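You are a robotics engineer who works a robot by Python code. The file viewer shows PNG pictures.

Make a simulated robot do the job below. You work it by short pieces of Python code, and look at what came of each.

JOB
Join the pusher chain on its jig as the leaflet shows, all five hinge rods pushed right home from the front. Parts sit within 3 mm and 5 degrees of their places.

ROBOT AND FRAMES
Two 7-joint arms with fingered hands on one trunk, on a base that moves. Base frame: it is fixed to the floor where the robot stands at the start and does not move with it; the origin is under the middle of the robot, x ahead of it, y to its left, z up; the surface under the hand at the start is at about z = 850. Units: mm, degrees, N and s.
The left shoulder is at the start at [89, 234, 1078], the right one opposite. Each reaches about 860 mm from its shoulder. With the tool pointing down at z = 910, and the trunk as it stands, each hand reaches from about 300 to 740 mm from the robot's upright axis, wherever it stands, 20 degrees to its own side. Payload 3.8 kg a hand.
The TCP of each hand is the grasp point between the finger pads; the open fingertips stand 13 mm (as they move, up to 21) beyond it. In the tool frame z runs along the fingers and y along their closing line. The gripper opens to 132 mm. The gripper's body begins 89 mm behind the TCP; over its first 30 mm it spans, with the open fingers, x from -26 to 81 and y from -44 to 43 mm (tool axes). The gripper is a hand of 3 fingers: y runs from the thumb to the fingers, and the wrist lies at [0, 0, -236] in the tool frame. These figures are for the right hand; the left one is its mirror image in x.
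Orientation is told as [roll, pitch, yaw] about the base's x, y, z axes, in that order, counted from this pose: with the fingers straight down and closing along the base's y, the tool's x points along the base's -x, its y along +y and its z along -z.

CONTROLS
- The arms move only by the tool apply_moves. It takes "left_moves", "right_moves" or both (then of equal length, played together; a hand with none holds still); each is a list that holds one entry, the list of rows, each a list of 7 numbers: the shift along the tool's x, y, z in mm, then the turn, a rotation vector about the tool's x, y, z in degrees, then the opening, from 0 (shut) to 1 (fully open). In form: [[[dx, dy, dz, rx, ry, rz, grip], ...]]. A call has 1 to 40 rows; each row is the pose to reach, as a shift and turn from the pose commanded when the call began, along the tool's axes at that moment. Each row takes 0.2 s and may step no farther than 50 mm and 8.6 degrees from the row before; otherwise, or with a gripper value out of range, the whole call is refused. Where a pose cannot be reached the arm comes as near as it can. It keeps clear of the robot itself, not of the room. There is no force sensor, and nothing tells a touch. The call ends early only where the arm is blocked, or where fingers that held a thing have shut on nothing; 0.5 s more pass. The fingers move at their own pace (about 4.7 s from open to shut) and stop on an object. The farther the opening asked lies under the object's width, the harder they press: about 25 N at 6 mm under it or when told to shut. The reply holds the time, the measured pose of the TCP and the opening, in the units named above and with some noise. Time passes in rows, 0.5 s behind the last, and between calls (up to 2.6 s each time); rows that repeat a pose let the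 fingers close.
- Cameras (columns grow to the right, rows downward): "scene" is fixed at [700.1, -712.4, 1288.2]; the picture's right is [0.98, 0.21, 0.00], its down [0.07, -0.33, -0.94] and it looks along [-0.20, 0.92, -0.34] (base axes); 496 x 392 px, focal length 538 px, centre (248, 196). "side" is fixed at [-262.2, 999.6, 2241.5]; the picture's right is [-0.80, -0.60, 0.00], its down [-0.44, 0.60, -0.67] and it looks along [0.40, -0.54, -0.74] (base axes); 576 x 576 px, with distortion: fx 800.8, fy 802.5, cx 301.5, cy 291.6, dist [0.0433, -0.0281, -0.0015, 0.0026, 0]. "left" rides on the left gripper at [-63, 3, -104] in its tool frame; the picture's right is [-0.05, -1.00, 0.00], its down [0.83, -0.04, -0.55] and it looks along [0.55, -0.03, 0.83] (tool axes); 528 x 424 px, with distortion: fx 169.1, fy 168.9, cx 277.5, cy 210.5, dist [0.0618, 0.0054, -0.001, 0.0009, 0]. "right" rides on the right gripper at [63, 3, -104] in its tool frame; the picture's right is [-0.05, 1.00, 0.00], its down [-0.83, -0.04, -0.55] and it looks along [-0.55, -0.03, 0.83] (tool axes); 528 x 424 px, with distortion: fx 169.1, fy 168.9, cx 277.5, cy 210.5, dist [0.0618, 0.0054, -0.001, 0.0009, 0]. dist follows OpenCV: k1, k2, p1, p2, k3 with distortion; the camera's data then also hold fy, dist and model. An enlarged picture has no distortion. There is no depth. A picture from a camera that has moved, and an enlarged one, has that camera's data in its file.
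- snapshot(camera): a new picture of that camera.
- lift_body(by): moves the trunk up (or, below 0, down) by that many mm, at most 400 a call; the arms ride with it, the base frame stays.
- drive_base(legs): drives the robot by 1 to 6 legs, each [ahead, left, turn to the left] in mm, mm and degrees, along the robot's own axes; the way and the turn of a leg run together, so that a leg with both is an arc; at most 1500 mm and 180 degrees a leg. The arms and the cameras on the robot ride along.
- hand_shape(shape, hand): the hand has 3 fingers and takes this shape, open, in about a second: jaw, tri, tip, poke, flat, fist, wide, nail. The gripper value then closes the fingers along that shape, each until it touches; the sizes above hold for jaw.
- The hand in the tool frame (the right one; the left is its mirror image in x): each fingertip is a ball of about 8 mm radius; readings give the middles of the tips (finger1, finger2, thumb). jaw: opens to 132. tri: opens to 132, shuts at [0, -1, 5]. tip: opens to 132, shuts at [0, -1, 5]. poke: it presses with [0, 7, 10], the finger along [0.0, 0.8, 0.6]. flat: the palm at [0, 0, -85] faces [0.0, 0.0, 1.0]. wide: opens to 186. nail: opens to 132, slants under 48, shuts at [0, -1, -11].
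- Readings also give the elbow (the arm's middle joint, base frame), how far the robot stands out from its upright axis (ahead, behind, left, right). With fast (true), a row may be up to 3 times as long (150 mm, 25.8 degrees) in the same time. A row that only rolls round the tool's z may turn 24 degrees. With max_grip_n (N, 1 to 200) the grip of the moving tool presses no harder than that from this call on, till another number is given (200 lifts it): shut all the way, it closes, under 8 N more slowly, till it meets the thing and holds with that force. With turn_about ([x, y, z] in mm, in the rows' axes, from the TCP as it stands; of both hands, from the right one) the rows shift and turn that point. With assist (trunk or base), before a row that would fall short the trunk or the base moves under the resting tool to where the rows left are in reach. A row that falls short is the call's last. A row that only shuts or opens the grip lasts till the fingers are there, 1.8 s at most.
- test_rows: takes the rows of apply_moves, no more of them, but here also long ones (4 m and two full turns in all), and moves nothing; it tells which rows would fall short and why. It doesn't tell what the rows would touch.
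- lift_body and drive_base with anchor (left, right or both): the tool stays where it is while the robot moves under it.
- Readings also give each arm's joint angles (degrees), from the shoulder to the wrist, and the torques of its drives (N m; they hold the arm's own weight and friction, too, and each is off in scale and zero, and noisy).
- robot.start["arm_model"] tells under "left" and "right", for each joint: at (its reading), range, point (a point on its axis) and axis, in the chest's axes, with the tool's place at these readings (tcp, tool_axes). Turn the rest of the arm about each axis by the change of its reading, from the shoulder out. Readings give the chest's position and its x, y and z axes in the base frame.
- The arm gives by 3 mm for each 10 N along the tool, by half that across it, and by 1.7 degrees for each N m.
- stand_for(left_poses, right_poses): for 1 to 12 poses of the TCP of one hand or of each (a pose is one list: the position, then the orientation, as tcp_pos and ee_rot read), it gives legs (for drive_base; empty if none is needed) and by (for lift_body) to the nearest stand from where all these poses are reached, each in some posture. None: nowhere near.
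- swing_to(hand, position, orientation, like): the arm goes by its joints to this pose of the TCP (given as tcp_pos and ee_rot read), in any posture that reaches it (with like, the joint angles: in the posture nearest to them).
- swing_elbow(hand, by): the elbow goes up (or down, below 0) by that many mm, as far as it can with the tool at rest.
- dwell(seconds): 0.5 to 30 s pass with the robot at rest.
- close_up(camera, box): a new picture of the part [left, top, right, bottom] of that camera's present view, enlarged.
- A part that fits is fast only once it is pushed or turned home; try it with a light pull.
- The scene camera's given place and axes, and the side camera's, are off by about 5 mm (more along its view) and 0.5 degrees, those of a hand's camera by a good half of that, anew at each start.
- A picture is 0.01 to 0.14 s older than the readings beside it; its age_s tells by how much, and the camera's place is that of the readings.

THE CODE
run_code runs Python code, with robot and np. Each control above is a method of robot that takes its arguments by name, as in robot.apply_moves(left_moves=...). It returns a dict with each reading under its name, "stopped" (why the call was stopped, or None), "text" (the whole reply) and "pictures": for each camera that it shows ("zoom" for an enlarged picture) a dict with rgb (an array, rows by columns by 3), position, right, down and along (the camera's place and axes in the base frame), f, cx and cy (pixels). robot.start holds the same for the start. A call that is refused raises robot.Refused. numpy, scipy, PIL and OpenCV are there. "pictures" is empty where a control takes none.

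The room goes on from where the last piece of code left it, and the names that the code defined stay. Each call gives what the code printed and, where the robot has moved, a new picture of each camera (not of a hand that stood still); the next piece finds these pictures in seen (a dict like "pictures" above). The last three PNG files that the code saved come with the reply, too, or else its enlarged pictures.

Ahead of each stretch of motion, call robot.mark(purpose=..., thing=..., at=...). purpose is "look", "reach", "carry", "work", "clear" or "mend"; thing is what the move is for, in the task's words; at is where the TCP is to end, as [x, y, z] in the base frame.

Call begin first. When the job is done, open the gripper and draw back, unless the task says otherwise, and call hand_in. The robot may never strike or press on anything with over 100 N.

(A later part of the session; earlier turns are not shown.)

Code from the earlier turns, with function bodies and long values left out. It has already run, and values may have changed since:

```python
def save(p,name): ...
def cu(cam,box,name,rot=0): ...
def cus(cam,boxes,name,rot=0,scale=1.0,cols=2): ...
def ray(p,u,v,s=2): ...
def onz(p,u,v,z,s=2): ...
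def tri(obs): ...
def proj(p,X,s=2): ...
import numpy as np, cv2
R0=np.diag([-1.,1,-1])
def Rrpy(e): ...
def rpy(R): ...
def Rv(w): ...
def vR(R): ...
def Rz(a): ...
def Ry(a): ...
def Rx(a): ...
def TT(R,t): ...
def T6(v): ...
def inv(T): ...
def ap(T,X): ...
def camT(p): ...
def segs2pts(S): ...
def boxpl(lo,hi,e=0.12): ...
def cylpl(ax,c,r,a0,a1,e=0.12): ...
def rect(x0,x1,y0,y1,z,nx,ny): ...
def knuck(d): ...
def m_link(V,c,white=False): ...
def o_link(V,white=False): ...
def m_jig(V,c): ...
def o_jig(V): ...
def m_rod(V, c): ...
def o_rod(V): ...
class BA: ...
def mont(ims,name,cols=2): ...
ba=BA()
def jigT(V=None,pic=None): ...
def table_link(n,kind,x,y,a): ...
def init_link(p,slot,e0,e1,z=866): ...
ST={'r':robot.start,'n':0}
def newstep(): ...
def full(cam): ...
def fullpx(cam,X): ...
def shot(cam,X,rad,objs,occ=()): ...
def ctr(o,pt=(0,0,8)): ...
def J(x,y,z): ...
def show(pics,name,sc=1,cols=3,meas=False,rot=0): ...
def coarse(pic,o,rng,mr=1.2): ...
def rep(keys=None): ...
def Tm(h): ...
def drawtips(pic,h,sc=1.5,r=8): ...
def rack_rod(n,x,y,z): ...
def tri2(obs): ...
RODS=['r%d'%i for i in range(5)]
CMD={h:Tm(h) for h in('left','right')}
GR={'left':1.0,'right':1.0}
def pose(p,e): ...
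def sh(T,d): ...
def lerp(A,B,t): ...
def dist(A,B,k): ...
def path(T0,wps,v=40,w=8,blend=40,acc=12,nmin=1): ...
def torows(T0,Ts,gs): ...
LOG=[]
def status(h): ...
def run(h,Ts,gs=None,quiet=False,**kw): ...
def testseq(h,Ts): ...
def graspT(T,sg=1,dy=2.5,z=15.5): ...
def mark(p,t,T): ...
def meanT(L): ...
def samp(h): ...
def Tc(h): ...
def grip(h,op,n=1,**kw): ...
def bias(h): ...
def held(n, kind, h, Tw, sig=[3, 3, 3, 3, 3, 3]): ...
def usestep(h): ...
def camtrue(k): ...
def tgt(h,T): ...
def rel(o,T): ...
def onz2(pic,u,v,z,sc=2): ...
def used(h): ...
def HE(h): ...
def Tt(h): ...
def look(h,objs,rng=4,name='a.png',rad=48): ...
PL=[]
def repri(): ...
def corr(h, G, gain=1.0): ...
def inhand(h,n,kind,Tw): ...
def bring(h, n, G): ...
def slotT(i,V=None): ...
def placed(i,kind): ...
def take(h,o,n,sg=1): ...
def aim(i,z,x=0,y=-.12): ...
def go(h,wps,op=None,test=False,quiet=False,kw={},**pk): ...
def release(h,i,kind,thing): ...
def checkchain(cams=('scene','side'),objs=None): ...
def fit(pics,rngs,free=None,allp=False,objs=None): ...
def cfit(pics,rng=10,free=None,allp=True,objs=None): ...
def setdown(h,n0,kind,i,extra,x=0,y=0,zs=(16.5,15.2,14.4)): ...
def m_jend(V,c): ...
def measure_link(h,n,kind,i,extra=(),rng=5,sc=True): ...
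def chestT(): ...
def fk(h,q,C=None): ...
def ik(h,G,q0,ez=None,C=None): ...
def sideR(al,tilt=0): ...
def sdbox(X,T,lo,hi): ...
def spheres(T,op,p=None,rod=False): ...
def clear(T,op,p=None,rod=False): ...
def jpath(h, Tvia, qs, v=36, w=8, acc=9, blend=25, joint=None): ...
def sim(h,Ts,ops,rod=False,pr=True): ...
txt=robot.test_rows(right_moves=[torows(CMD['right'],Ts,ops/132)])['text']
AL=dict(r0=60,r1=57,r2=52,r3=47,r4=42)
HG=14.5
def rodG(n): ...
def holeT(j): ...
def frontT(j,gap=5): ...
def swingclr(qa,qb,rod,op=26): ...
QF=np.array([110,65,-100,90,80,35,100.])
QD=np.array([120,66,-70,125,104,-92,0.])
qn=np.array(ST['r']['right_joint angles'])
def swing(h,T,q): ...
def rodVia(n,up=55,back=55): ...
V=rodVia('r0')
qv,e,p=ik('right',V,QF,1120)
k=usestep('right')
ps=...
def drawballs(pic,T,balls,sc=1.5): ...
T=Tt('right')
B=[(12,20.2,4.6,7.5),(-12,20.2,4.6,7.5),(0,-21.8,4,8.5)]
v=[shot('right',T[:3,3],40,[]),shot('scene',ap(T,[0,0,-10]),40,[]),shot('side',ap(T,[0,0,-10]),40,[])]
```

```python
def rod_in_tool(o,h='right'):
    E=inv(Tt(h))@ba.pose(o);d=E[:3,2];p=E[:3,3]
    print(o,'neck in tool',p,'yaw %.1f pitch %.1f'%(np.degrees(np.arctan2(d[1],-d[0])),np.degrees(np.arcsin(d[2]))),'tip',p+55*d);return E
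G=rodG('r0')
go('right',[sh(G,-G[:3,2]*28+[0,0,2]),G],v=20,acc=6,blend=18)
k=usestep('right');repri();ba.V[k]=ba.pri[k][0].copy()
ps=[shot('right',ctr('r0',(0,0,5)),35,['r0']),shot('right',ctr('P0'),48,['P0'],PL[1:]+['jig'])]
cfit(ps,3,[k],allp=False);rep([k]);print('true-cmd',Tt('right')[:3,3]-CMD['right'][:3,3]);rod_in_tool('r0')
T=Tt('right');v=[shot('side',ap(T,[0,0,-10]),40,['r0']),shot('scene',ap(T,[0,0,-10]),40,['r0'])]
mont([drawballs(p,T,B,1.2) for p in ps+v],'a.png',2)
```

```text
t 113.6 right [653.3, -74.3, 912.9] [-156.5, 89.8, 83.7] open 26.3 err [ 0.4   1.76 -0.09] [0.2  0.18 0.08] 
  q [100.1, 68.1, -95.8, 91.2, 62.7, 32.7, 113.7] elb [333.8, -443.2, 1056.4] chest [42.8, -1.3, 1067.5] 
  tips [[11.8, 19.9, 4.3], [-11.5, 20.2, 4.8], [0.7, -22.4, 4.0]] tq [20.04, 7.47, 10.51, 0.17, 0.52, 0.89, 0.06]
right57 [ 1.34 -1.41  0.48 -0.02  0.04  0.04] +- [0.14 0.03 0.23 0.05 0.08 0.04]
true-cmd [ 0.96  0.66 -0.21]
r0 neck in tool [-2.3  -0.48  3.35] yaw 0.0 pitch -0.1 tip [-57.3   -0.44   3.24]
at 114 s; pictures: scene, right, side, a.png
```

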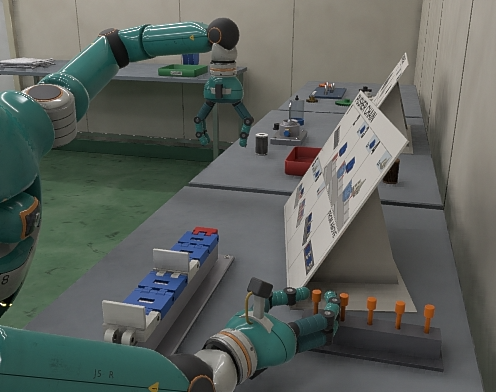

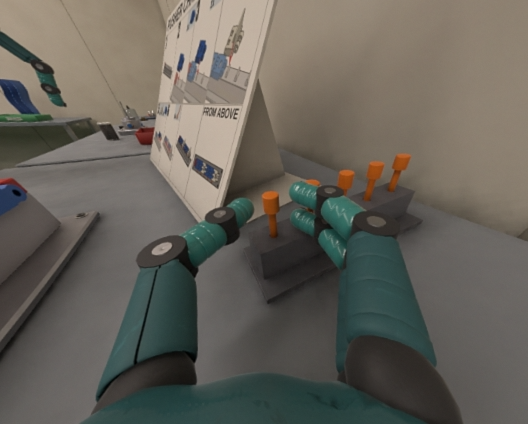

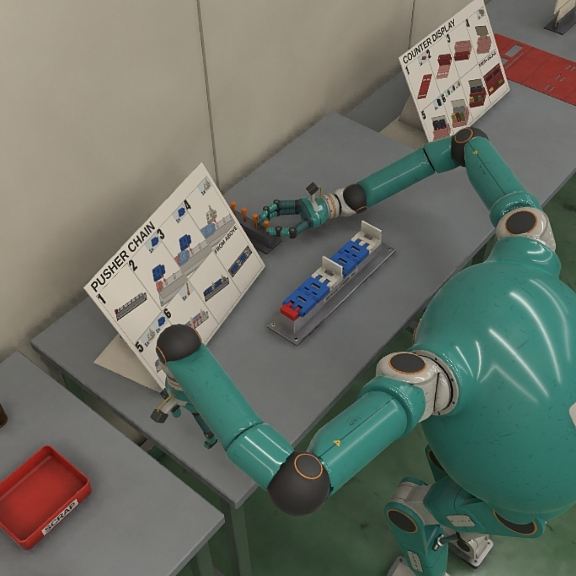

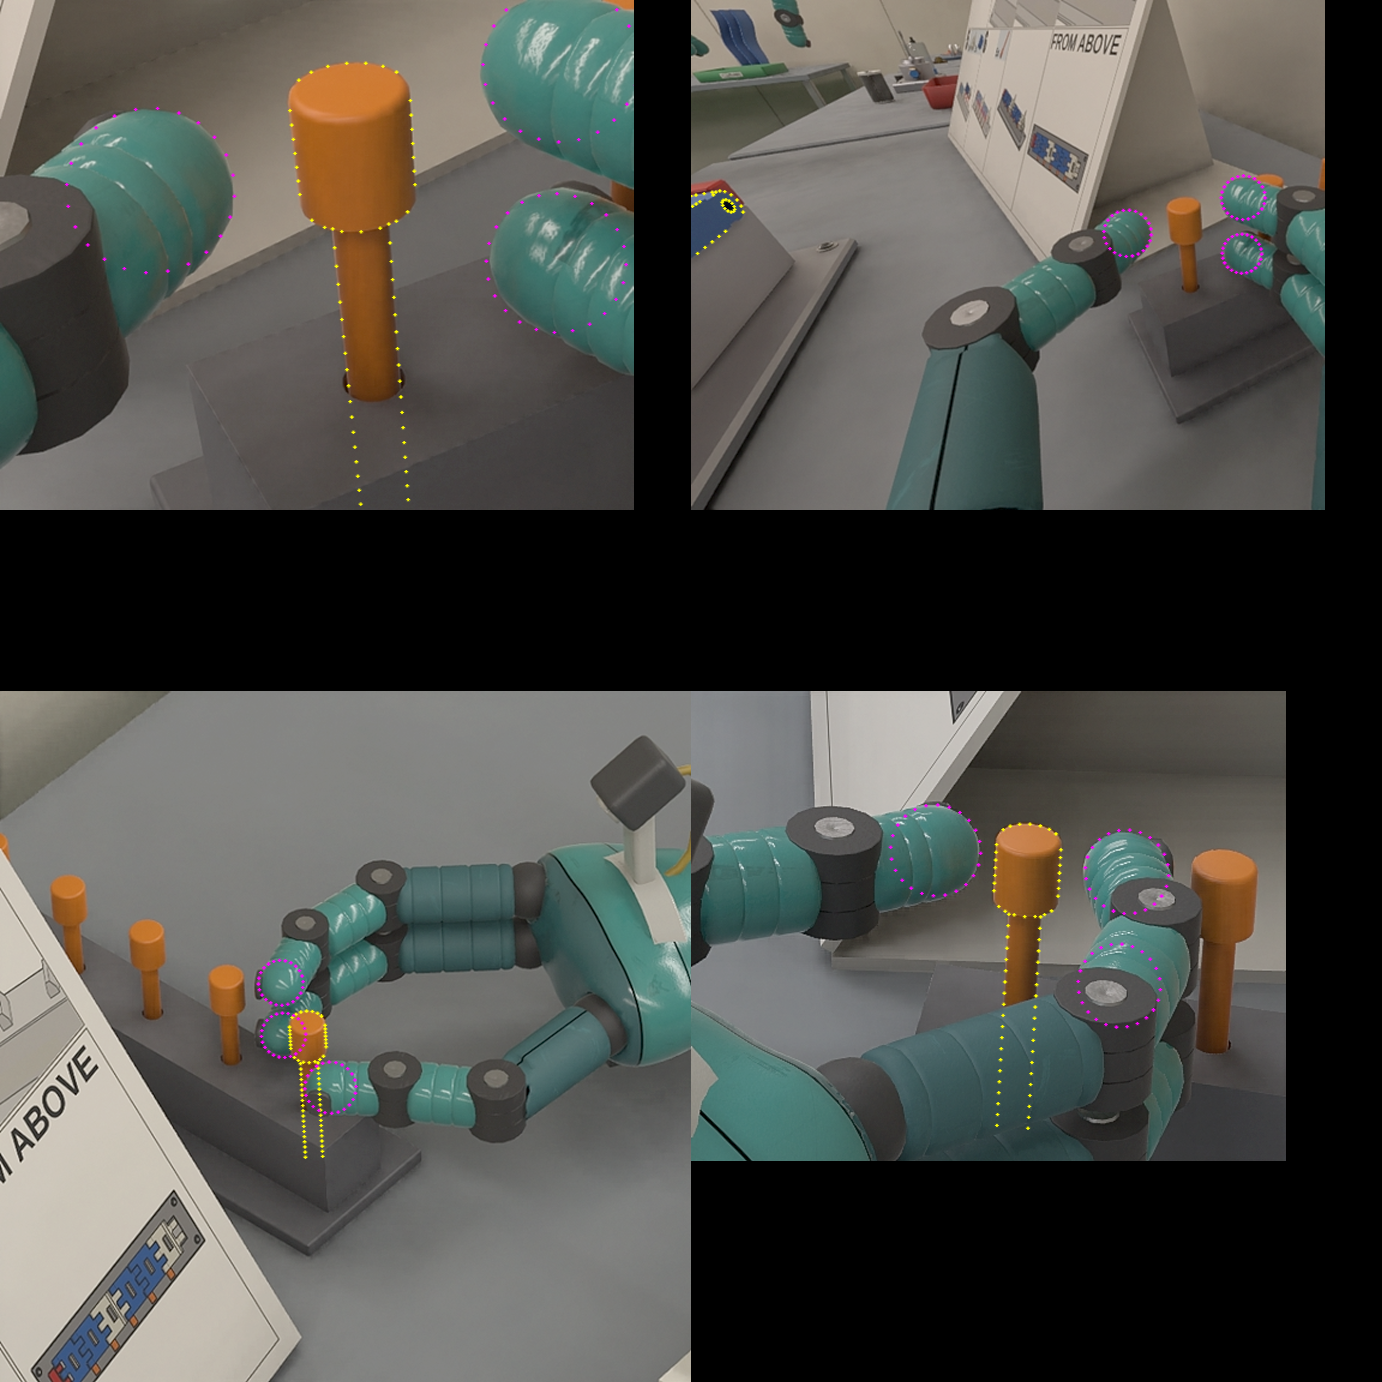

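```python
T=CMD['right']@TT(np.eye(3),[0.2,0,-.85]);run('right',[T,T],[GR['right'],0],max_grip_n=6)
def held_rod(n,Tw,h='right'):
    held(n,'rod',h,Tw,[2,2,2,5,5,.01])
k=usestep('right');repri();ba.V[k]=ba.pri[k][0].copy()
held_rod('hr0a',ba.pose('r0'));ba.obj['hr0a']['valid']=lambda X:X[:,2]>890
ps=[shot('right',ctr('r0',(0,0,5)),35,['hr0a']),shot('right',ctr('r3',(0,0,0)),45,['r3','r4']),shot('side',ctr('r0',(0,0,5)),35,['hr0a']),shot('scene',ctr('r0',(0,0,5)),35,['hr0a'])]
cfit(ps[1:2],3,[k],allp=False);fit(ps,[2,1,.6],[k,'hr0a']);rep([k,'hr0a']);rod_in_tool('hr0a')
show(ps,'a.png',1.2,2)
```

```text
t 115.3 right [652.5, -76.8, 913.1] [-158.6, 89.8, 81.5] open 6.3 err [ 0.02 -0.01 -0.09] [0.1  0.19 0.07] 
  q [100.1, 68.3, -95.8, 91.4, 62.6, 32.8, 113.7] elb [336.9, -446.9, 1058.3] chest [42.8, -1.3, 1067.5] 
  tips [[12.1, 13.7, 5.3], [-11.2, 9.8, 6.5], [0.2, -11.4, 4.1]] tq [19.8, 6.71, 8.93, 0.18, 0.43, 0.98, 0.09]
right58 [ 0.51 -0.31  0.78 -0.    0.03  0.03] +- [0.12 0.09 0.2  0.05 0.07 0.05]
hr0a [-0.62 -0.44  0.28 -0.92  1.17 -0.  ] +- [0.12 0.24 0.15 0.48 0.23 0.01]
hr0a neck in tool [-2.79  0.63  5.28] yaw -1.5 pitch 0.1 tip [-57.77  -0.81   5.37]
at 115 s; pictures: scene, right, side, a.png
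```

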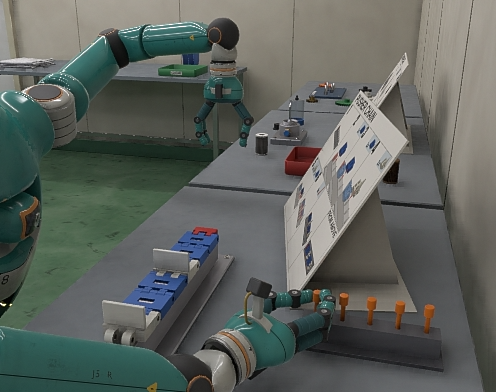

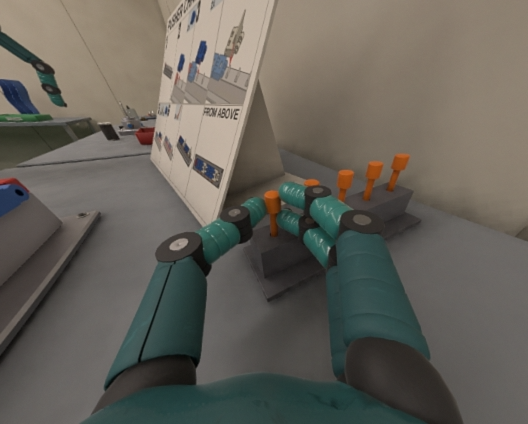

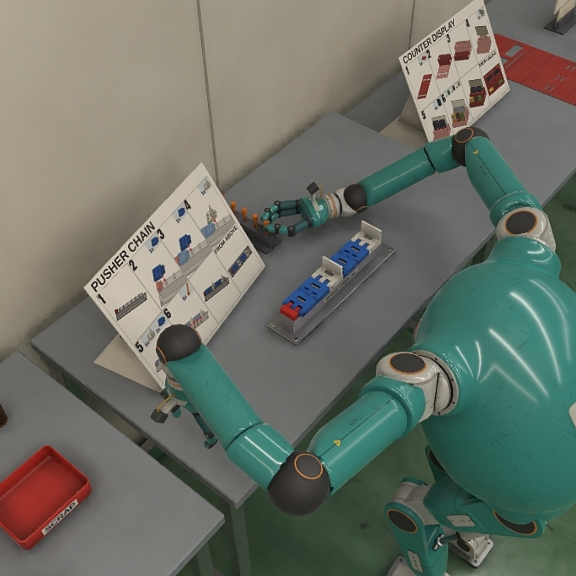

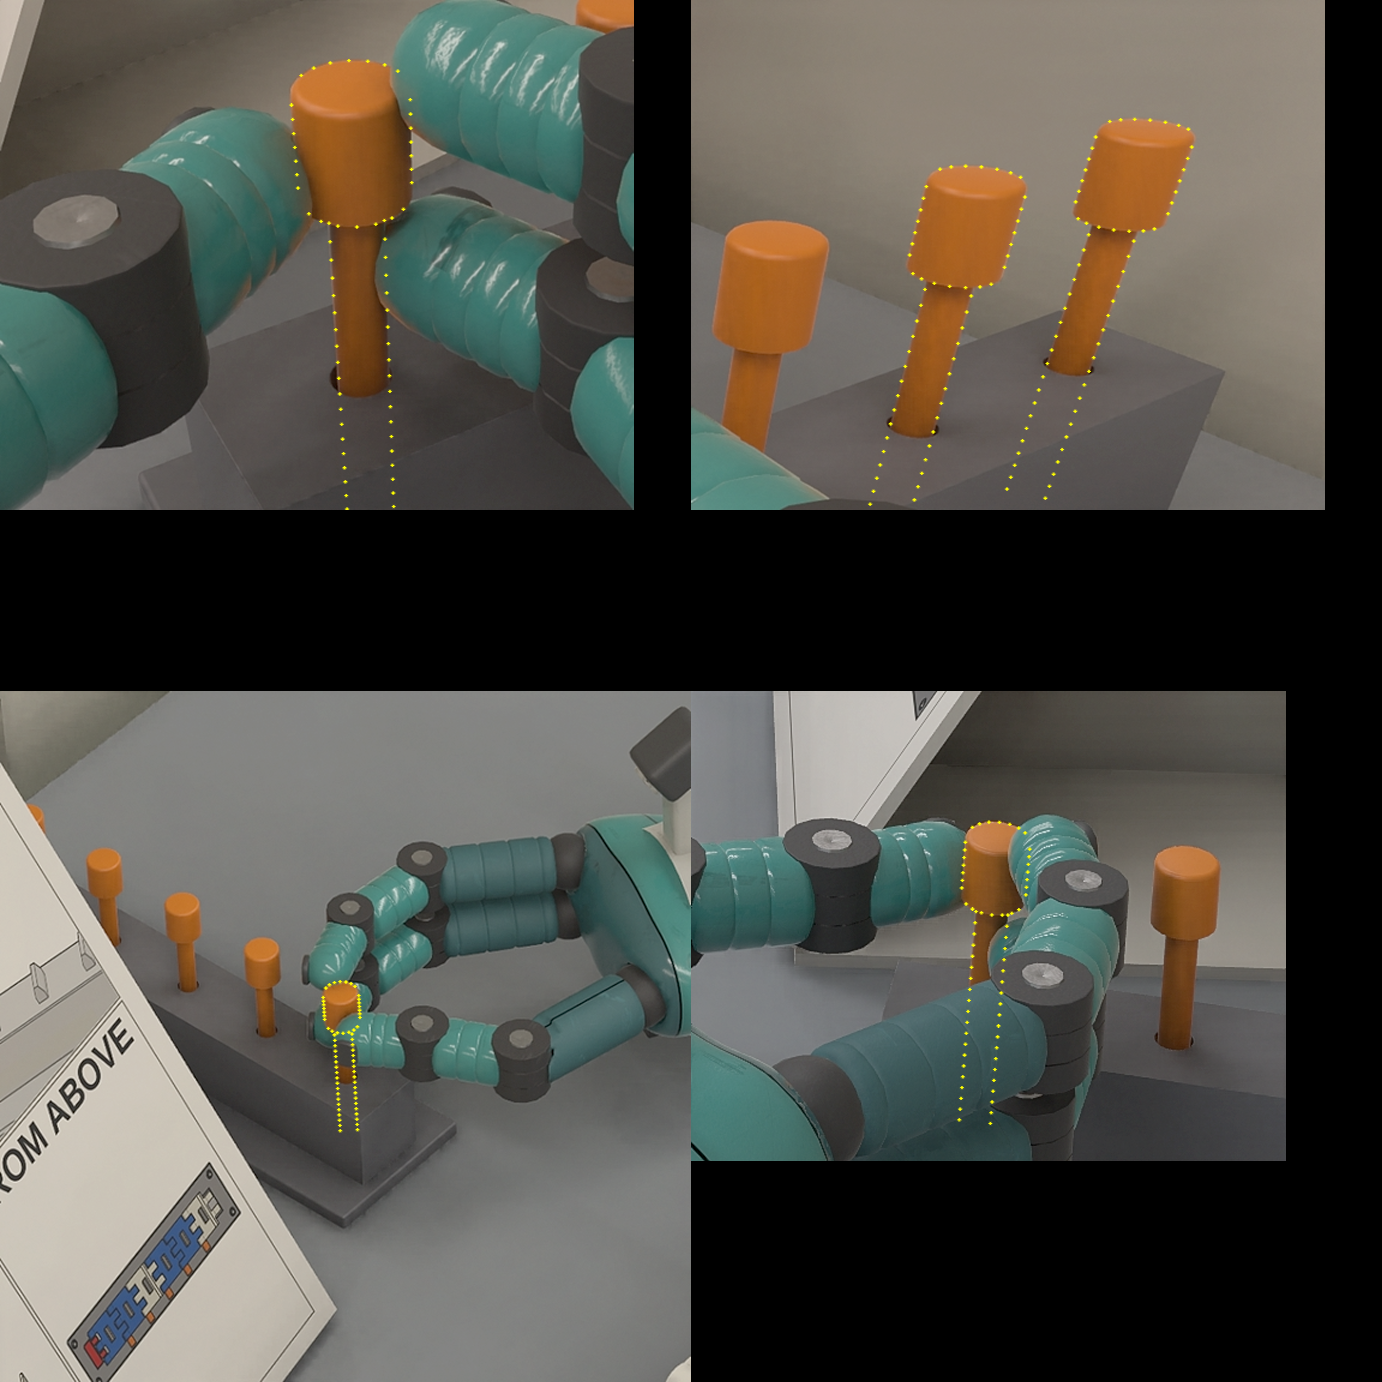

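```python
for up,back,fu in((90,60,80),(100,80,90),(110,90,100)):
    print(up,back,fu)
    for j,n in enumerate(RODS):
        qv,e,p=ik('right',rodVia(n,up,back),QF,1110+up*.4)
        qf,e3,pf=ik('right',sh(frontT(j),[0,0,fu]),QD,1170)
        print('  ',n,qv.round(0),np.round([e,e3],1),'swing',swingclr(qv,qf,True,8))
mark('carry','hinge rod',frontT(0))
T0=CMD['right'].copy()
Ts=[sh(T0,[0,0,z]) for z in(3,9,16,24,32,40,45)]
run('right',Ts)
k=usestep('right');repri();ba.V[k]=ba.pri[k][0].copy()
held_rod('hr0b',sh(ba.pose('hr0a'),[0,0,45]))
ps=[shot('right',ctr('hr0b',(0,0,15)),45,['hr0b']),shot('right',ctr('r3',(0,0,0)),45,['r3','r4']),shot('side',ctr('hr0b',(0,0,15)),35,['hr0b']),shot('scene',ctr('hr0b',(0,0,15)),35,['hr0b'])]
cfit(ps[1:2],3,[k],allp=False);fit(ps,[3,2,1,.6],[k,'hr0b']);rep([k,'hr0b']);rod_in_tool('hr0b')
show(ps,'a.png',1.2,2)
```

```text
90 60 80
   r0 [ 121.   83. -110.  103.   59.   30.  126.] [0. 0.] swing [ 81.  29.  21.   8. 966.]
   r1 [ 121.   79. -111.   98.   64.   30.  124.] [0. 0.] swing [ 77.  27.  21.   5. 965.]
   r2 [ 122.   76. -112.   95.   74.   28.  116.] [0. 0.] swing [ 70.  12.  25.  -2. 964.]
   r3 [ 123.   72. -113.   91.   86.   26.  108.] [0. 0.] swing [ 66.   3.  28.  -4. 966.]
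   r4 [ 124.   67. -114.   87.   98.   25.   99.] [0. 0.] swing [ 64.   6.  29.  -4. 969.]
100 80 90
   r0 [ 121.   87. -110.  105.   55.   31.  130.] [0. 0.] swing [ 96.  41.  31.  22. 979.]
   r1 [ 122.   83. -111.  100.   59.   30.  128.] [0. 0.] swing [ 91.  39.  32.  18. 976.]
   r2 [ 123.   80. -111.   98.   71.   27.  119.] [0. 0.] swing [ 83.  18.  40.   8. 975.]
   r3 [ 123.   76. -112.   95.   84.   25.  109.] [0. 0.] swing [ 78.  14.  44.   4. 976.]
   r4 [ 124.   71. -112.   91.   98.   24.   98.] [0. 0.] swing [ 77.  16.  45.   2. 980.]
110 90 100
   r0 [ 123.   89. -111.  106.   52.   31.  133.] [0. 0.] swing [106.  52.  36.  36. 990.]
   r1 [ 123.   85. -111.  101.   57.   29.  131.] [0. 0.] swing [104.  50.  39.  30. 987.]
   r2 [ 123.   82. -111.   99.   68.   26.  122.] [0. 0.] swing [ 95.  27.  48.  21. 985.]
   r3 [ 124.   78. -111.   96.   82.   23.  111.] [0. 0.] swing [ 89.  24.  53.  15. 986.]
   r4 [ 124.   74. -112.   93.   97.   22.   98.] [0. 0.] swing [ 87.  25.  55.  12. 990.]
t 117.2 right [651.2, -78.3, 957.8] [-152.6, 89.8, 87.6] open 6.4 err [-1.28 -1.51 -0.39] [0.2  0.18 0.09] 
  q [104.5, 72.0, -94.9, 95.4, 62.0, 28.9, 117.4] elb [326.6, -456.7, 1084.5] chest [42.8, -1.3, 1067.5] 
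  tips [[12.1, 13.7, 5.3], [-11.2, 9.8, 6.5], [0.2, -11.4, 4.1]] tq [20.04, 6.58, 9.77, -0.27, 0.29, 1.03, 0.12]
n [[55], [19, 42], [35], [29]] med 0.4399780363268696
right59 [ 0.35 -0.71  1.36  0.12  0.04  0.07] +- [0.17 0.09 0.23 0.06 0.07 0.05]
hr0b [ 1.54 -1.3   0.7   0.39  0.38 -0.  ] +- [0.13 0.24 0.19 0.17 0.1  0.01]
hr0b neck in tool [-2.93  0.6   5.55] yaw -1.7 pitch -0.4 tip [-57.9   -1.03   5.15]
at 117 s; pictures: scene, right, side, a.png
```

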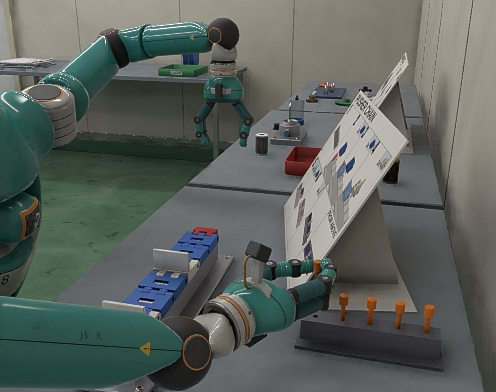

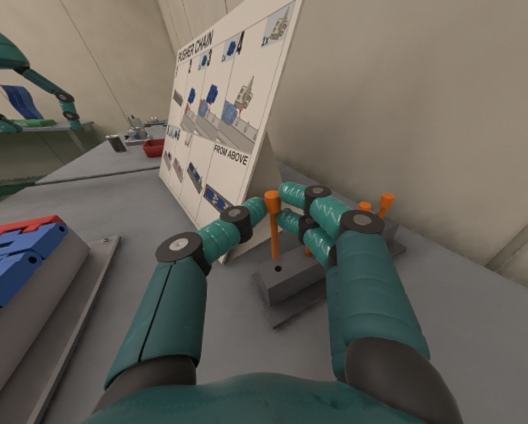

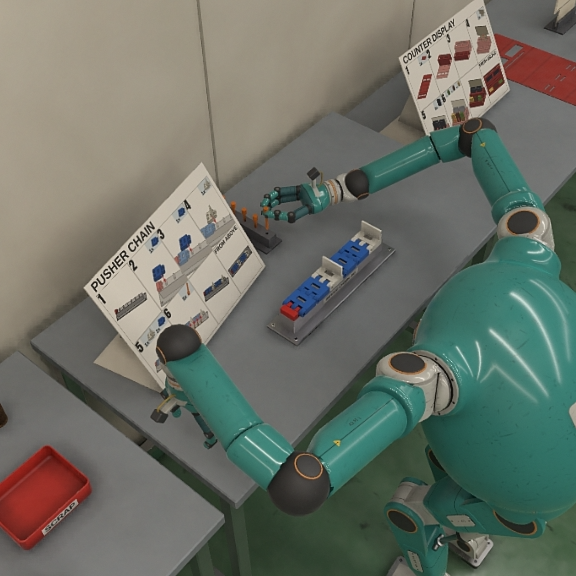

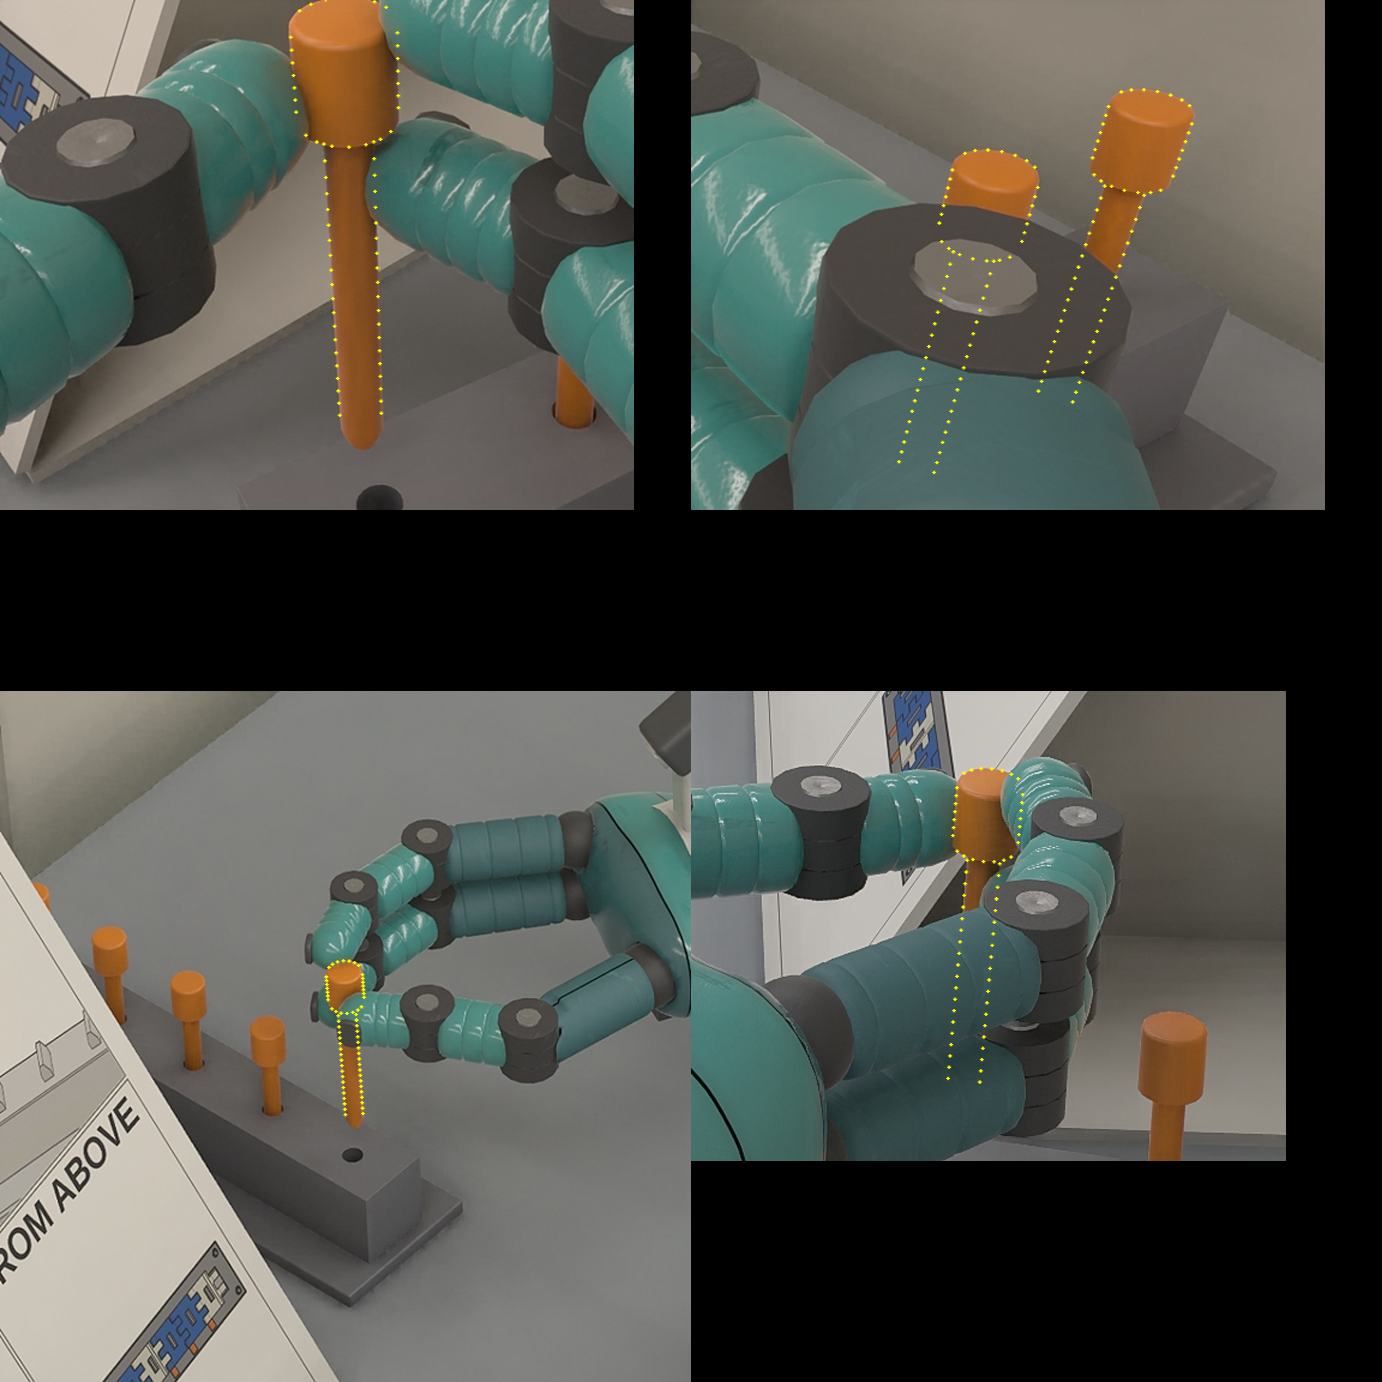

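```python
print([(L,ba.pr(ps[0],ctr('hr0b',(0,0,L)))*1.2,ba.pr(ps[2],ctr('hr0b',(0,0,L)))*1.2+[0,691]) for L in(54,55,56,57)])
def rodframe(E):
    # rod frame in the tool, with its x as near the tool's -z as can be
    z=E[:3,2];x=np.array([0,0,-1.]);x-=z*(x@z);x/=np.linalg.norm(x);return TT(np.c_[x,np.cross(z,x),z],E[:3,3])
RIN=rodframe(inv(Tt('right'))@ba.pose('hr0b'))
RL=55.5
def rodT(j,depth): return holeT(j)@TT(np.eye(3),[0,0,depth-RL])@inv(RIN)
pre=rodT(0,-7);print(pre[:3,3],rpy(pre[:3,:3]))
mark('carry','hinge rod',pre)
go('right',[rodVia('r0',100,80)],v=30,acc=8)
up=sh(pre,[0,0,90]);qf,e,p=ik('right',up,QD,1170);c=swingclr(np.array(ST['r']['right_joint angles']),qf,True,8);print(qf,e,c)
assert c[:4].min()>12 and ST['r']['right_opening']>4
swing('right',up,qf)
k=usestep('right');repri();ba.V[k]=ba.pri[k][0].copy()
held_rod('hr0c',Tt('right')@RIN)
ps=[shot('right',ctr('hr0c',(0,0,15)),48,['hr0c']),shot('right',ctr('P0'),48,['P0'],PL[1:]+['jig','hr0c']),shot('right',ctr('P1'),48,['P1'],['P0','P2','jig','hr0c']),shot('scene',ctr('hr0c',(0,0,15)),35,['hr0c'])]
cfit(ps[1:3],3,[k],allp=False);fit(ps,[2,1,.6],[k,'hr0c']);rep([k,'hr0c']);rod_in_tool('hr0c')
show(ps,'a.png',1.2,2)
```

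```text
[(54, array([361.61, 437.23]), array([ 355.  , 1124.91])), (55, array([361.81, 441.95]), array([ 355.15, 1127.12])), (56, array([362.02, 446.64]), array([ 355.31, 1129.33])), (57, array([362.22, 451.31]), array([ 355.47, 1131.54]))]
[350.04  46.88 913.7 ] [ 0.01  0.42 -0.62]
t 118.8 right [612.7, -146.1, 1012.6] [1.3, 87.2, -119.0] open 6.4 err [-0.2  -0.76 -0.39] [-0.3   0.2  -0.05] 
  q [115.9, 87.8, -103.5, 105.3, 51.2, 28.8, 132.1] elb [263.8, -499.6, 1139.6] chest [42.7, -1.3, 1067.9] 
  tips [[12.1, 13.7, 5.3], [-11.2, 9.8, 6.5], [0.2, -11.4, 4.1]] tq [16.59, 3.09, 10.03, -0.06, 0.41, 0.96, 0.09]
[ 129.46   34.51  -60.93  107.    109.93 -101.56   15.72] 0.00015031754952088124 [ 97.  44.  32.  26. 982.]
Traceback (most recent call last):
  File "code56", line 14, in <module>
    swing('right',up,qf)
    ~~~~~^^^^^^^^^^^^^^^
  File "code51", line 3, in swing
    r=robot.swing_to(hand=h,position=[float(x) for x in T[:3,3]],orientation=[float(x) for x in rpy(T[:3,:3])],like=[float(x) for x in q])
Refused: it found no way there; nothing moved
at 119 s; pictures: scene, right, side
```

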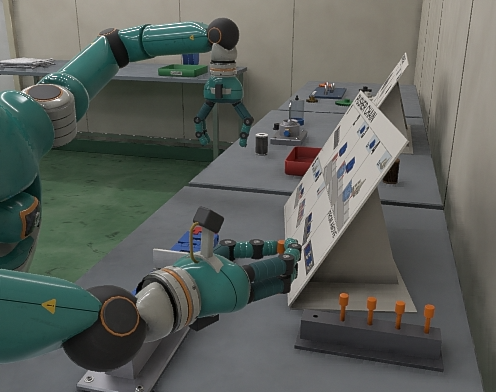

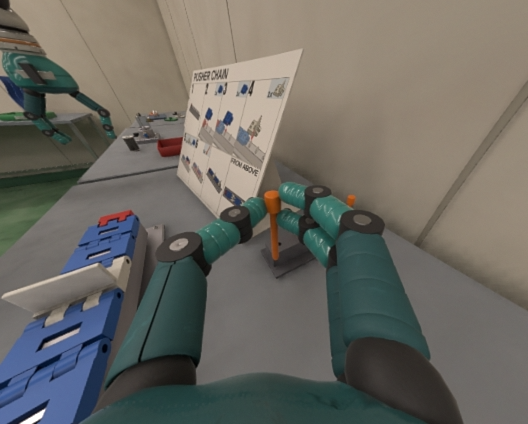

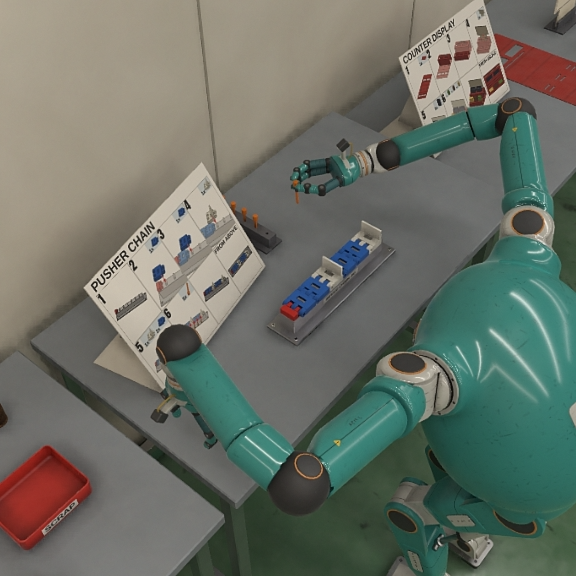

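```python
RL=56.0
def plist(T): return [float(x) for x in np.r_[T[:3,3],rpy(T[:3,:3])]]
for j in range(5):
    r=robot.stand_for(right_poses=[plist(rodT(j,-7)),plist(sh(rodT(j,-7),[0,0,60])),plist(rodT(j,40))]);print(j,r['text'][:200])
qa=np.array(ST['r']['right_joint angles']);A=fk('right',qa)[0][:3,3];Bp=up[:3,3]
for t in np.linspace(0,1,11):
    T,p=fk('right',qa*(1-t)+qf*t);x=T[:3,3];s=np.clip((x-A)@(Bp-A)/((Bp-A)@(Bp-A)),0,1)
    print(round(t,1),x.round(0),rpy(T[:3,:3]).round(0),np.linalg.norm(x-(A+s*(Bp-A))).round(0),np.linalg.norm(x-(A+t*(Bp-A))).round(0),p[3].round(0))
```

```text
0 legs: []
by: 0.0
1 legs: []
by: 0.0
2 legs: []
by: 0.0
3 legs: []
by: 0.0
4 legs: []
by: 0.0
0.0 [ 613. -147. 1014.] [   4.   87. -116.] 0.0 0.0 [ 263. -502. 1140.]
0.1 [ 637. -108. 1016.] [ 50.  78. -73.] 46.0 54.0 [ 288. -483. 1141.]
0.2 [ 648.  -68. 1015.] [ 52.  68. -72.] 84.0 96.0 [ 311. -462. 1143.]
0.3 [ 645.  -29. 1010.] [ 50.  57. -73.] 114.0 126.0 [ 331. -439. 1146.]
0.4 [ 627.    7. 1002.] [ 47.  46. -71.] 133.0 142.0 [ 350. -414. 1149.]
0.5 [596.  39. 994.] [ 43.  35. -67.] 140.0 146.0 [ 365. -387. 1152.]
0.6 [553.  63. 987.] [ 37.  24. -60.] 135.0 137.0 [ 378. -359. 1156.]
0.7 [503.  76. 983.] [ 30.  14. -49.] 117.0 117.0 [ 388. -330. 1160.]
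0.8 [449.  78. 983.] [ 21.   6. -36.] 86.0 86.0 [ 395. -301. 1163.]
0.9 [396.  67. 990.] [ 11.   1. -19.] 46.0 47.0 [ 399. -270. 1167.]
1.0 [ 350.   47. 1004.] [ 0.  0. -1.] 0.0 0.0 [ 400. -240. 1170.]
at 119 s; pictures: scene, side
```

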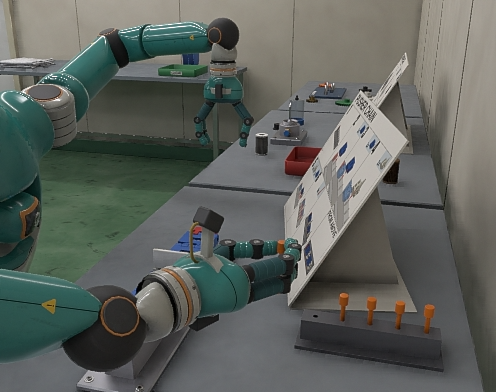

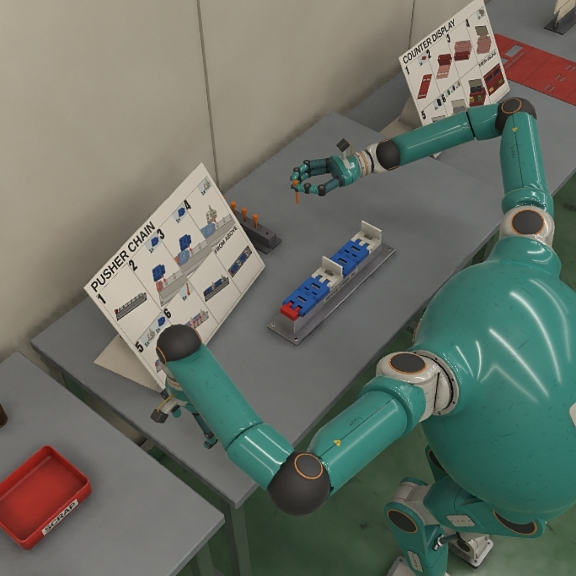

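```python
MID=pose([480,-70,1005],[18,4,-32])
qm,e,p=ik('right',MID,qa*.2+qf*.8,1170);c=swingclr(qa,qm,True,8);print(qm,e,c)
assert c[:4].min()>15
swing('right',MID,qm)
pre=rodT(0,-8)
Ts=path(CMD['right'],[sh(pre,[-8,0,72]),pre],v=32,acc=8,blend=25);print(np.min([clear(T,8,None,True) for T in Ts],0))
txt=robot.test_rows(right_moves=[torows(CMD['right'],Ts,[0]*len(Ts))])['text'];print(txt)
k=usestep('right');repri();ba.V[k]=ba.pri[k][0].copy()
held_rod('hr0c',Tt('right')@RIN)
ps=[shot('right',ctr('hr0c',(0,0,15)),48,['hr0c']),shot('scene',ctr('hr0c',(0,0,15)),35,['hr0c']),shot('side',ctr('hr0c',(0,0,15)),35,['hr0c'])]
fit(ps,[2,1,.6],[k,'hr0c']);rep([k,'hr0c']);rod_in_tool('hr0c')
show(ps,'a.png',1,3)
```

```text
[124.05  66.84 -68.   109.55 108.86 -81.16  15.98] 0.00011305329239733103 [ 97.  49.  83.  52. 997.]
Traceback (most recent call last):
  File "code58", line 5, in <module>
    swing('right',MID,qm)
    ~~~~~^^^^^^^^^^^^^^^^
  File "code51", line 3, in swing
    r=robot.swing_to(hand=h,position=[float(x) for x in T[:3,3]],orientation=[float(x) for x in rpy(T[:3,:3])],like=[float(x) for x in q])
Refused: it found no way there; nothing moved
at 119 s; pictures: scene, side
```

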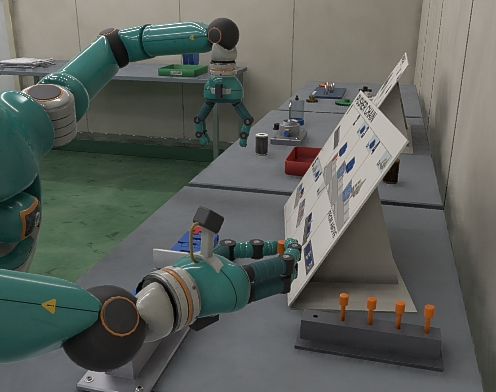

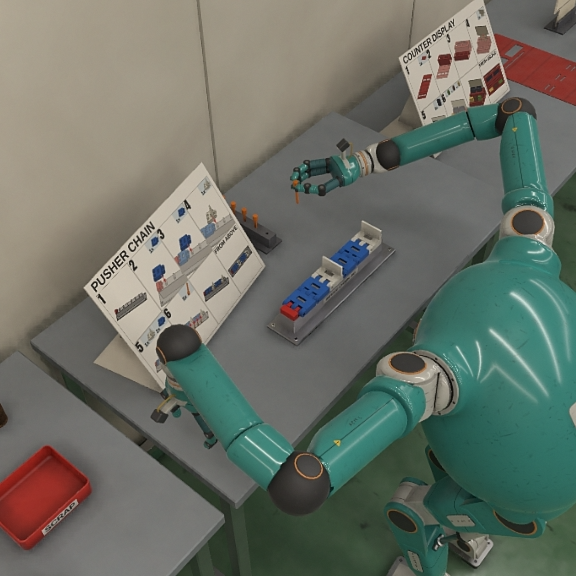

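```python
from scipy.interpolate import PchipInterpolator
def retime(D,v=36,w=7.5,acc=8):
    k=v/w;s=np.r_[0,np.cumsum([dist(a,b,k)+1e-9 for a,b in zip(D[:-1],D[1:])])];L=s[-1];n=1
    while True:
        i=np.arange(n);st=np.minimum(v,acc*(np.minimum(i,n-1-i)+.6))
        if st.sum()>=L: break
        n+=1
    out=[]
    for x in np.cumsum(st)/st.sum()*L:
        j=min(np.searchsorted(s,x),len(s)-1);out.append(lerp(D[j-1],D[j],np.clip((x-s[j-1])/(s[j]-s[j-1]),0,1)))
    out[-1]=D[-1].copy();return out
def flip_path(Ta,qa,Tb,qb,bulge=(0,0,0),n=40):
    # joint path from the level hand (qa) to the hanging hand (qb), with joint 5 at 90 where joint 6 passes 0
    t0=qa[5]/(qa[5]-qb[5]);ts=np.linspace(0,1,n+1);Q=qa+ts[:,None]*(qb-qa)
    q5=PchipInterpolator([0,t0*.55,t0*1.7,1],[qa[4],90,90,qb[4]])(ts)
    Q[:,6]-=(q5-Q[:,4])*np.cos(np.radians(Q[:,5]));Q[:,4]=q5
    Q[:,:4]=qa[:4]+(ts**1.6)[:,None]*(qb-qa)[:4]
    C=chestT();D=[fk('right',q,C)[0] for q in Q];D[0]=Ta;D[-1]=Tb
    return [sh(T,np.array(bulge)*np.sin(np.pi*t)**2) for T,t in zip(D,ts)]
qa=ik('right',CMD['right'],np.array(ST['r']['right_joint angles']))[0]
pre=rodT(0,-8);up=sh(pre,[-5,0,75]);qf=ik('right',up,QD,1180)[0]
D=flip_path(CMD['right'],qa,up,qf,(0,0,20))
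D=D[:-3]+path(D[-4],[up,pre],v=4,w=1,acc=100,blend=25)
Ts=retime(D);print(len(Ts));sim('right',Ts,[8]*len(Ts),True)
print(robot.test_rows(right_moves=[torows(CMD['right'],Ts,[0]*len(Ts))])['text'])
```

```text
29
0 [ 616. -147. 1014.] [ 116.   88. -103.  105.   52.   28.  131.] 0.0 ez 1139.0 clr [ 96.  84. 148.  59.]
2 [ 639. -160. 1016.] [112.  88. -98. 105.  62.  23. 120.] 0.0 ez 1132.0 clr [ 99.  96. 156.  71.]
4 [ 668. -173. 1001.] [106.  87. -88. 105.  84.   9.  91.] 0.0 ez 1120.0 clr [ 85. 107. 159.  90.]
6 [ 662. -147.  973.] [109.  83. -87. 106.  92.  -5.  76.] 0.0 ez 1123.0 clr [ 61.  97. 131.  52.]
8 [ 645. -111.  957.] [115.  79. -89. 106.  91. -19.  73.] 0.0 ez 1135.0 clr [52. 90. 97. 17.]
10 [619. -73. 950.] [121.  73. -90. 106.  93. -32.  67.] 0.0 ez 1150.0 clr [53. 83. 65.  9.]
12 [587. -38. 947.] [126.  68. -90. 106.  95. -42.  60.] 0.0 ez 1166.0 clr [60. 47. 55. 29.]
14 [549.  -8. 948.] [130.  62. -90. 107.  99. -51.  53.] 0.0 ez 1181.0 clr [69. 17. 66. 57.]
16 [507.  16. 951.] [133.  57. -89. 107. 103. -58.  44.] 0.0 ez 1194.0 clr [79. 16. 96. 92.]
18 [465.  33. 956.] [136.  52. -87. 108. 107. -65.  36.] 0.0 ez 1207.0 clr [ 88.  19. 124. 132.]
20 [423.  43. 964.] [139.  48. -85. 109. 111. -71.  28.] 0.0 ez 1218.0 clr [ 97.  28. 156. 173.]
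22 [384.  47. 975.] [141.  44. -83. 109. 115. -77.  19.] 0.0 ez 1230.0 clr [109.  44. 189. 214.]
24 [347.  47. 979.] [143.  40. -81. 110. 118. -83.  11.] 0.0 ez 1237.0 clr [114.  51. 219. 251.]
26 [347.  47. 931.] [139.  38. -85. 113. 112. -78.  12.] 0.0 ez 1215.0 clr [ 66.   3. 196. 246.]
28 [349.  47. 914.] [138.  37. -86. 114. 110. -77.  13.] 0.0 ez 1207.0 clr [ 49.  -4. 190. 245.]
right hand would fall short: row 13, 14, 15, 16, 17, 18, 19, 20, 21, 22, 23, 24, 25 (row 13: joint 3, 7 at its end (1 is at the shoulder); short by 12.0 mm and 4.0 degrees; another posture of the arm reaches the last pose; with assist the robot looks for a place from which the rows are in reach)
right fingertips at the last pose, as now bent (base frame): [[337.0, 60.0, 909.0], [361.0, 57.0, 908.0], [348.0, 35.0, 910.0]]
at 119 s; pictures: scene, side
```

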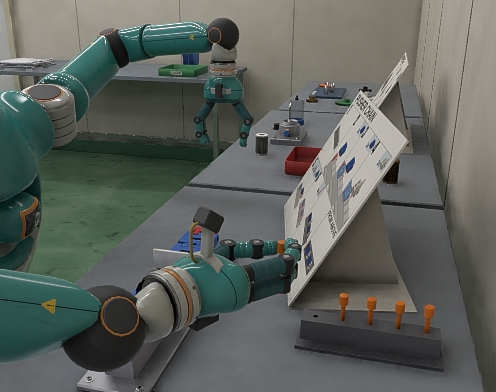

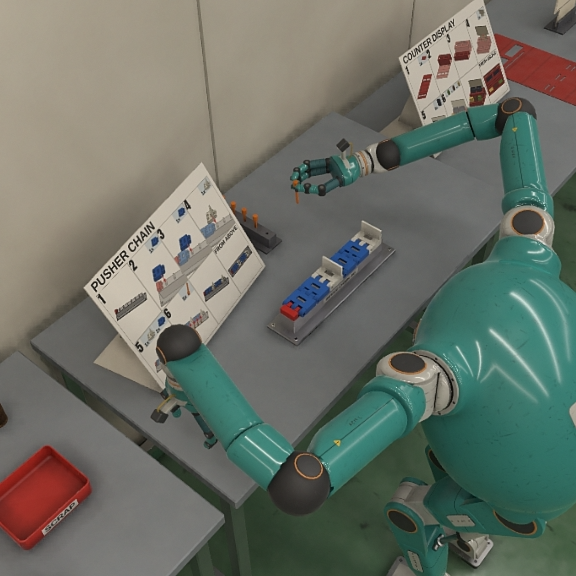

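```python
qa=np.array(ST['r']['right_joint angles'])
for t in (.7,.55,.42):
    qq=qa*(1-t)+qm*t;T=fk('right',qq)[0];print(t,qq,T[:3,3],rpy(T[:3,:3]),swingclr(qa,qq,True,8))
    try:
        swing('right',T,qq);break
    except robot.Refused as e: print('refused',e)
```

```text
0.7 [121.6   73.13 -78.65 108.28  91.56 -48.17  50.82] [598.86 -69.94 998.94] [ 39.6   20.93 -65.68] [ 97.  83.  83.  52. 999.]
refused it found no way there; nothing moved
0.55 [120.38  76.27 -83.97 107.64  82.91 -31.68  68.23] [ 639.13  -84.27 1006.15] [ 47.19  34.9  -73.5 ] [  97.   83.   85.   54. 1006.]
refused it found no way there; nothing moved
0.42 [119.32  79.   -88.59 107.09  75.42 -17.38  83.33] [ 658.32  -99.36 1013.6 ] [ 52.14  47.96 -75.62] [  97.   83.   94.   56. 1014.]
t 121.3 right [657.4, -99.2, 1013.4] [52.4, 48.0, -75.4] open 6.4 err [-0.92  0.16 -0.2 ] [-0.1   0.14 -0.06] 
  q [115.9, 79.1, -84.4, 107.2, 75.6, -18.8, 81.8] elb [301.6, -473.1, 1144.7] chest [42.6, -1.3, 1068.3] 
  tips [[12.1, 13.7, 5.3], [-11.2, 9.8, 6.5], [0.2, -11.4, 4.1]] tq [18.74, 4.9, 11.17, -0.86, -0.42, 0.93, 0.27]
at 121 s; pictures: scene, right, side
```

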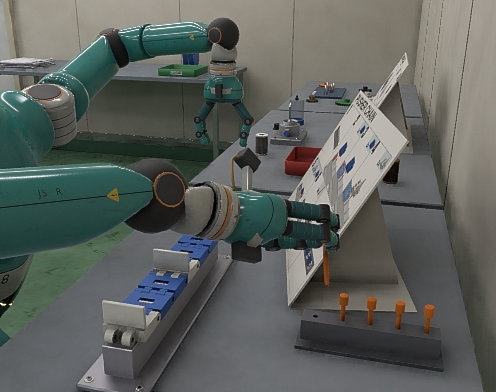

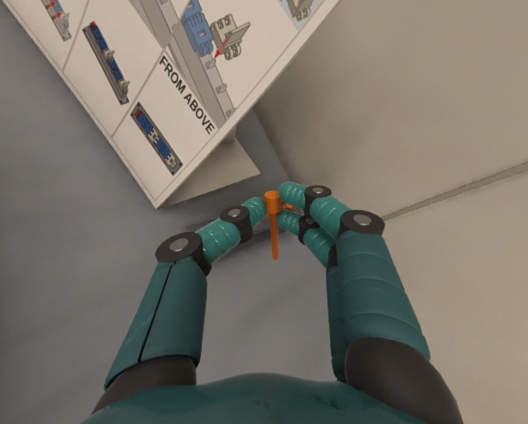

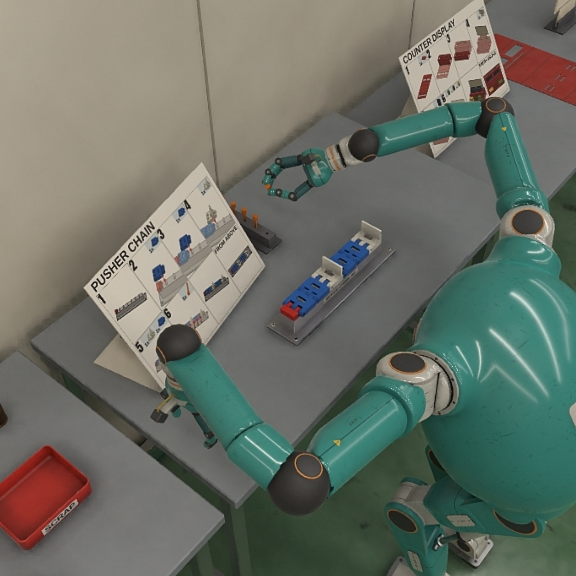

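```python
def carry_front(j,gap=8):
    pre=rodT(j,-gap)
    Ts=path(CMD['right'],[sh(pre,[-10,0,78]),pre],v=34,acc=8,blend=25)
    print(len(Ts),np.min([clear(T,8,None,True) for T in Ts[:-4]],0))
    txt=robot.test_rows(right_moves=[torows(CMD['right'],Ts,[0]*len(Ts))])['text'];assert txt.startswith('every row'),txt
    run('right',Ts)
RODP=[]
def measure_rod(j,n,Tw=None,rngs=(2,1,.6),cams=('scene','side','left'),name='a.png',depth=-8):
    k=usestep('right');kl=usestep('left') if 'left' in cams else None
    repri();ba.V[k]=ba.pri[k][0].copy()
    held_rod(n,Tt('right')@RIN if Tw is None else Tw)
    H=holeT(j);two=['P%d'%j,'P%d'%(j+1)];oth=[p for p in PL if p not in two]+['jig']+RODP
    ps=[shot('right',ap(H,[0,0,15]),62,two,oth+[n]),shot('right',ctr(n,(0,0,20)),48,[n],PL)]
    cfit(ps[:1],3,[k],allp=False)
    if Tw is not None: held_rod(n,Tw)
    for c in cams:
        if c=='left':
            p=shot(c,ap(H,[0,0,-5]),40,two,oth+[n]);ba.V[kl]=ba.pri[kl][0].copy();cfit([p],3,[kl],allp=False);p['objs']=two+[n];p['occ']=oth;ps.append(p)
        else: ps.append(shot(c,ctr(n,(0,0,25)),35,[n],PL+['jig']+RODP))
    fit(ps,rngs,[k,n]+([kl] if kl else []))
    E=rod_in_tool(n);R=inv(H)@ba.pose(n);d=R[:3,2];tip=R[:3,3]+RL*d
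    at=R[:3,3]+d*(-R[2,3]/d[2])
    print('tip: up %.2f right %.2f depth %.2f | axis at face up %.2f right %.2f | aim up %.2f right %.2f deg'%(*tip,at[0],at[1],np.degrees(d[0]),np.degrees(d[1])),'true-cmd',Tt('right')[:3,3]-CMD['right'][:3,3],'sd',ba.sd[n])
    if name: show(ps,name,1,3)
    return rodframe(E),tip,np.degrees(d[:2])
carry_front(0)
RIN,tip,ang=measure_rod(0,'hr0d')
```

```text
21 [111.02  38.77  93.6   49.37]
t 126.0 right [347.9, 47.8, 914.9] [0.0, 0.6, -0.7] open 6.4 err [-0.64  0.86  1.2 ] [0.01 0.18 0.08] 
  q [138.1, 37.7, -86.1, 113.7, 110.7, -76.9, 12.9] elb [386.5, -244.4, 1208.3] chest [42.8, -1.3, 1067.3] 
  tips [[12.1, 13.7, 5.3], [-11.2, 9.8, 6.5], [0.2, -11.4, 4.1]] tq [18.13, 4.72, 8.45, -1.6, 0.1, -0.04, -0.02]
hr0d neck in tool [-2.74  0.58  5.27] yaw -1.6 pitch -0.4 tip [-57.72  -0.94   4.94]
tip: up 0.15 right 0.39 depth -8.96 | axis at face up 0.10 right 0.37 | aim up -0.36 right -0.11 deg true-cmd [-0.76 -0.44  0.24] sd [0.14 0.04 0.1  0.09 0.13 0.01]
at 126 s; pictures: scene, right, side, a.png
```

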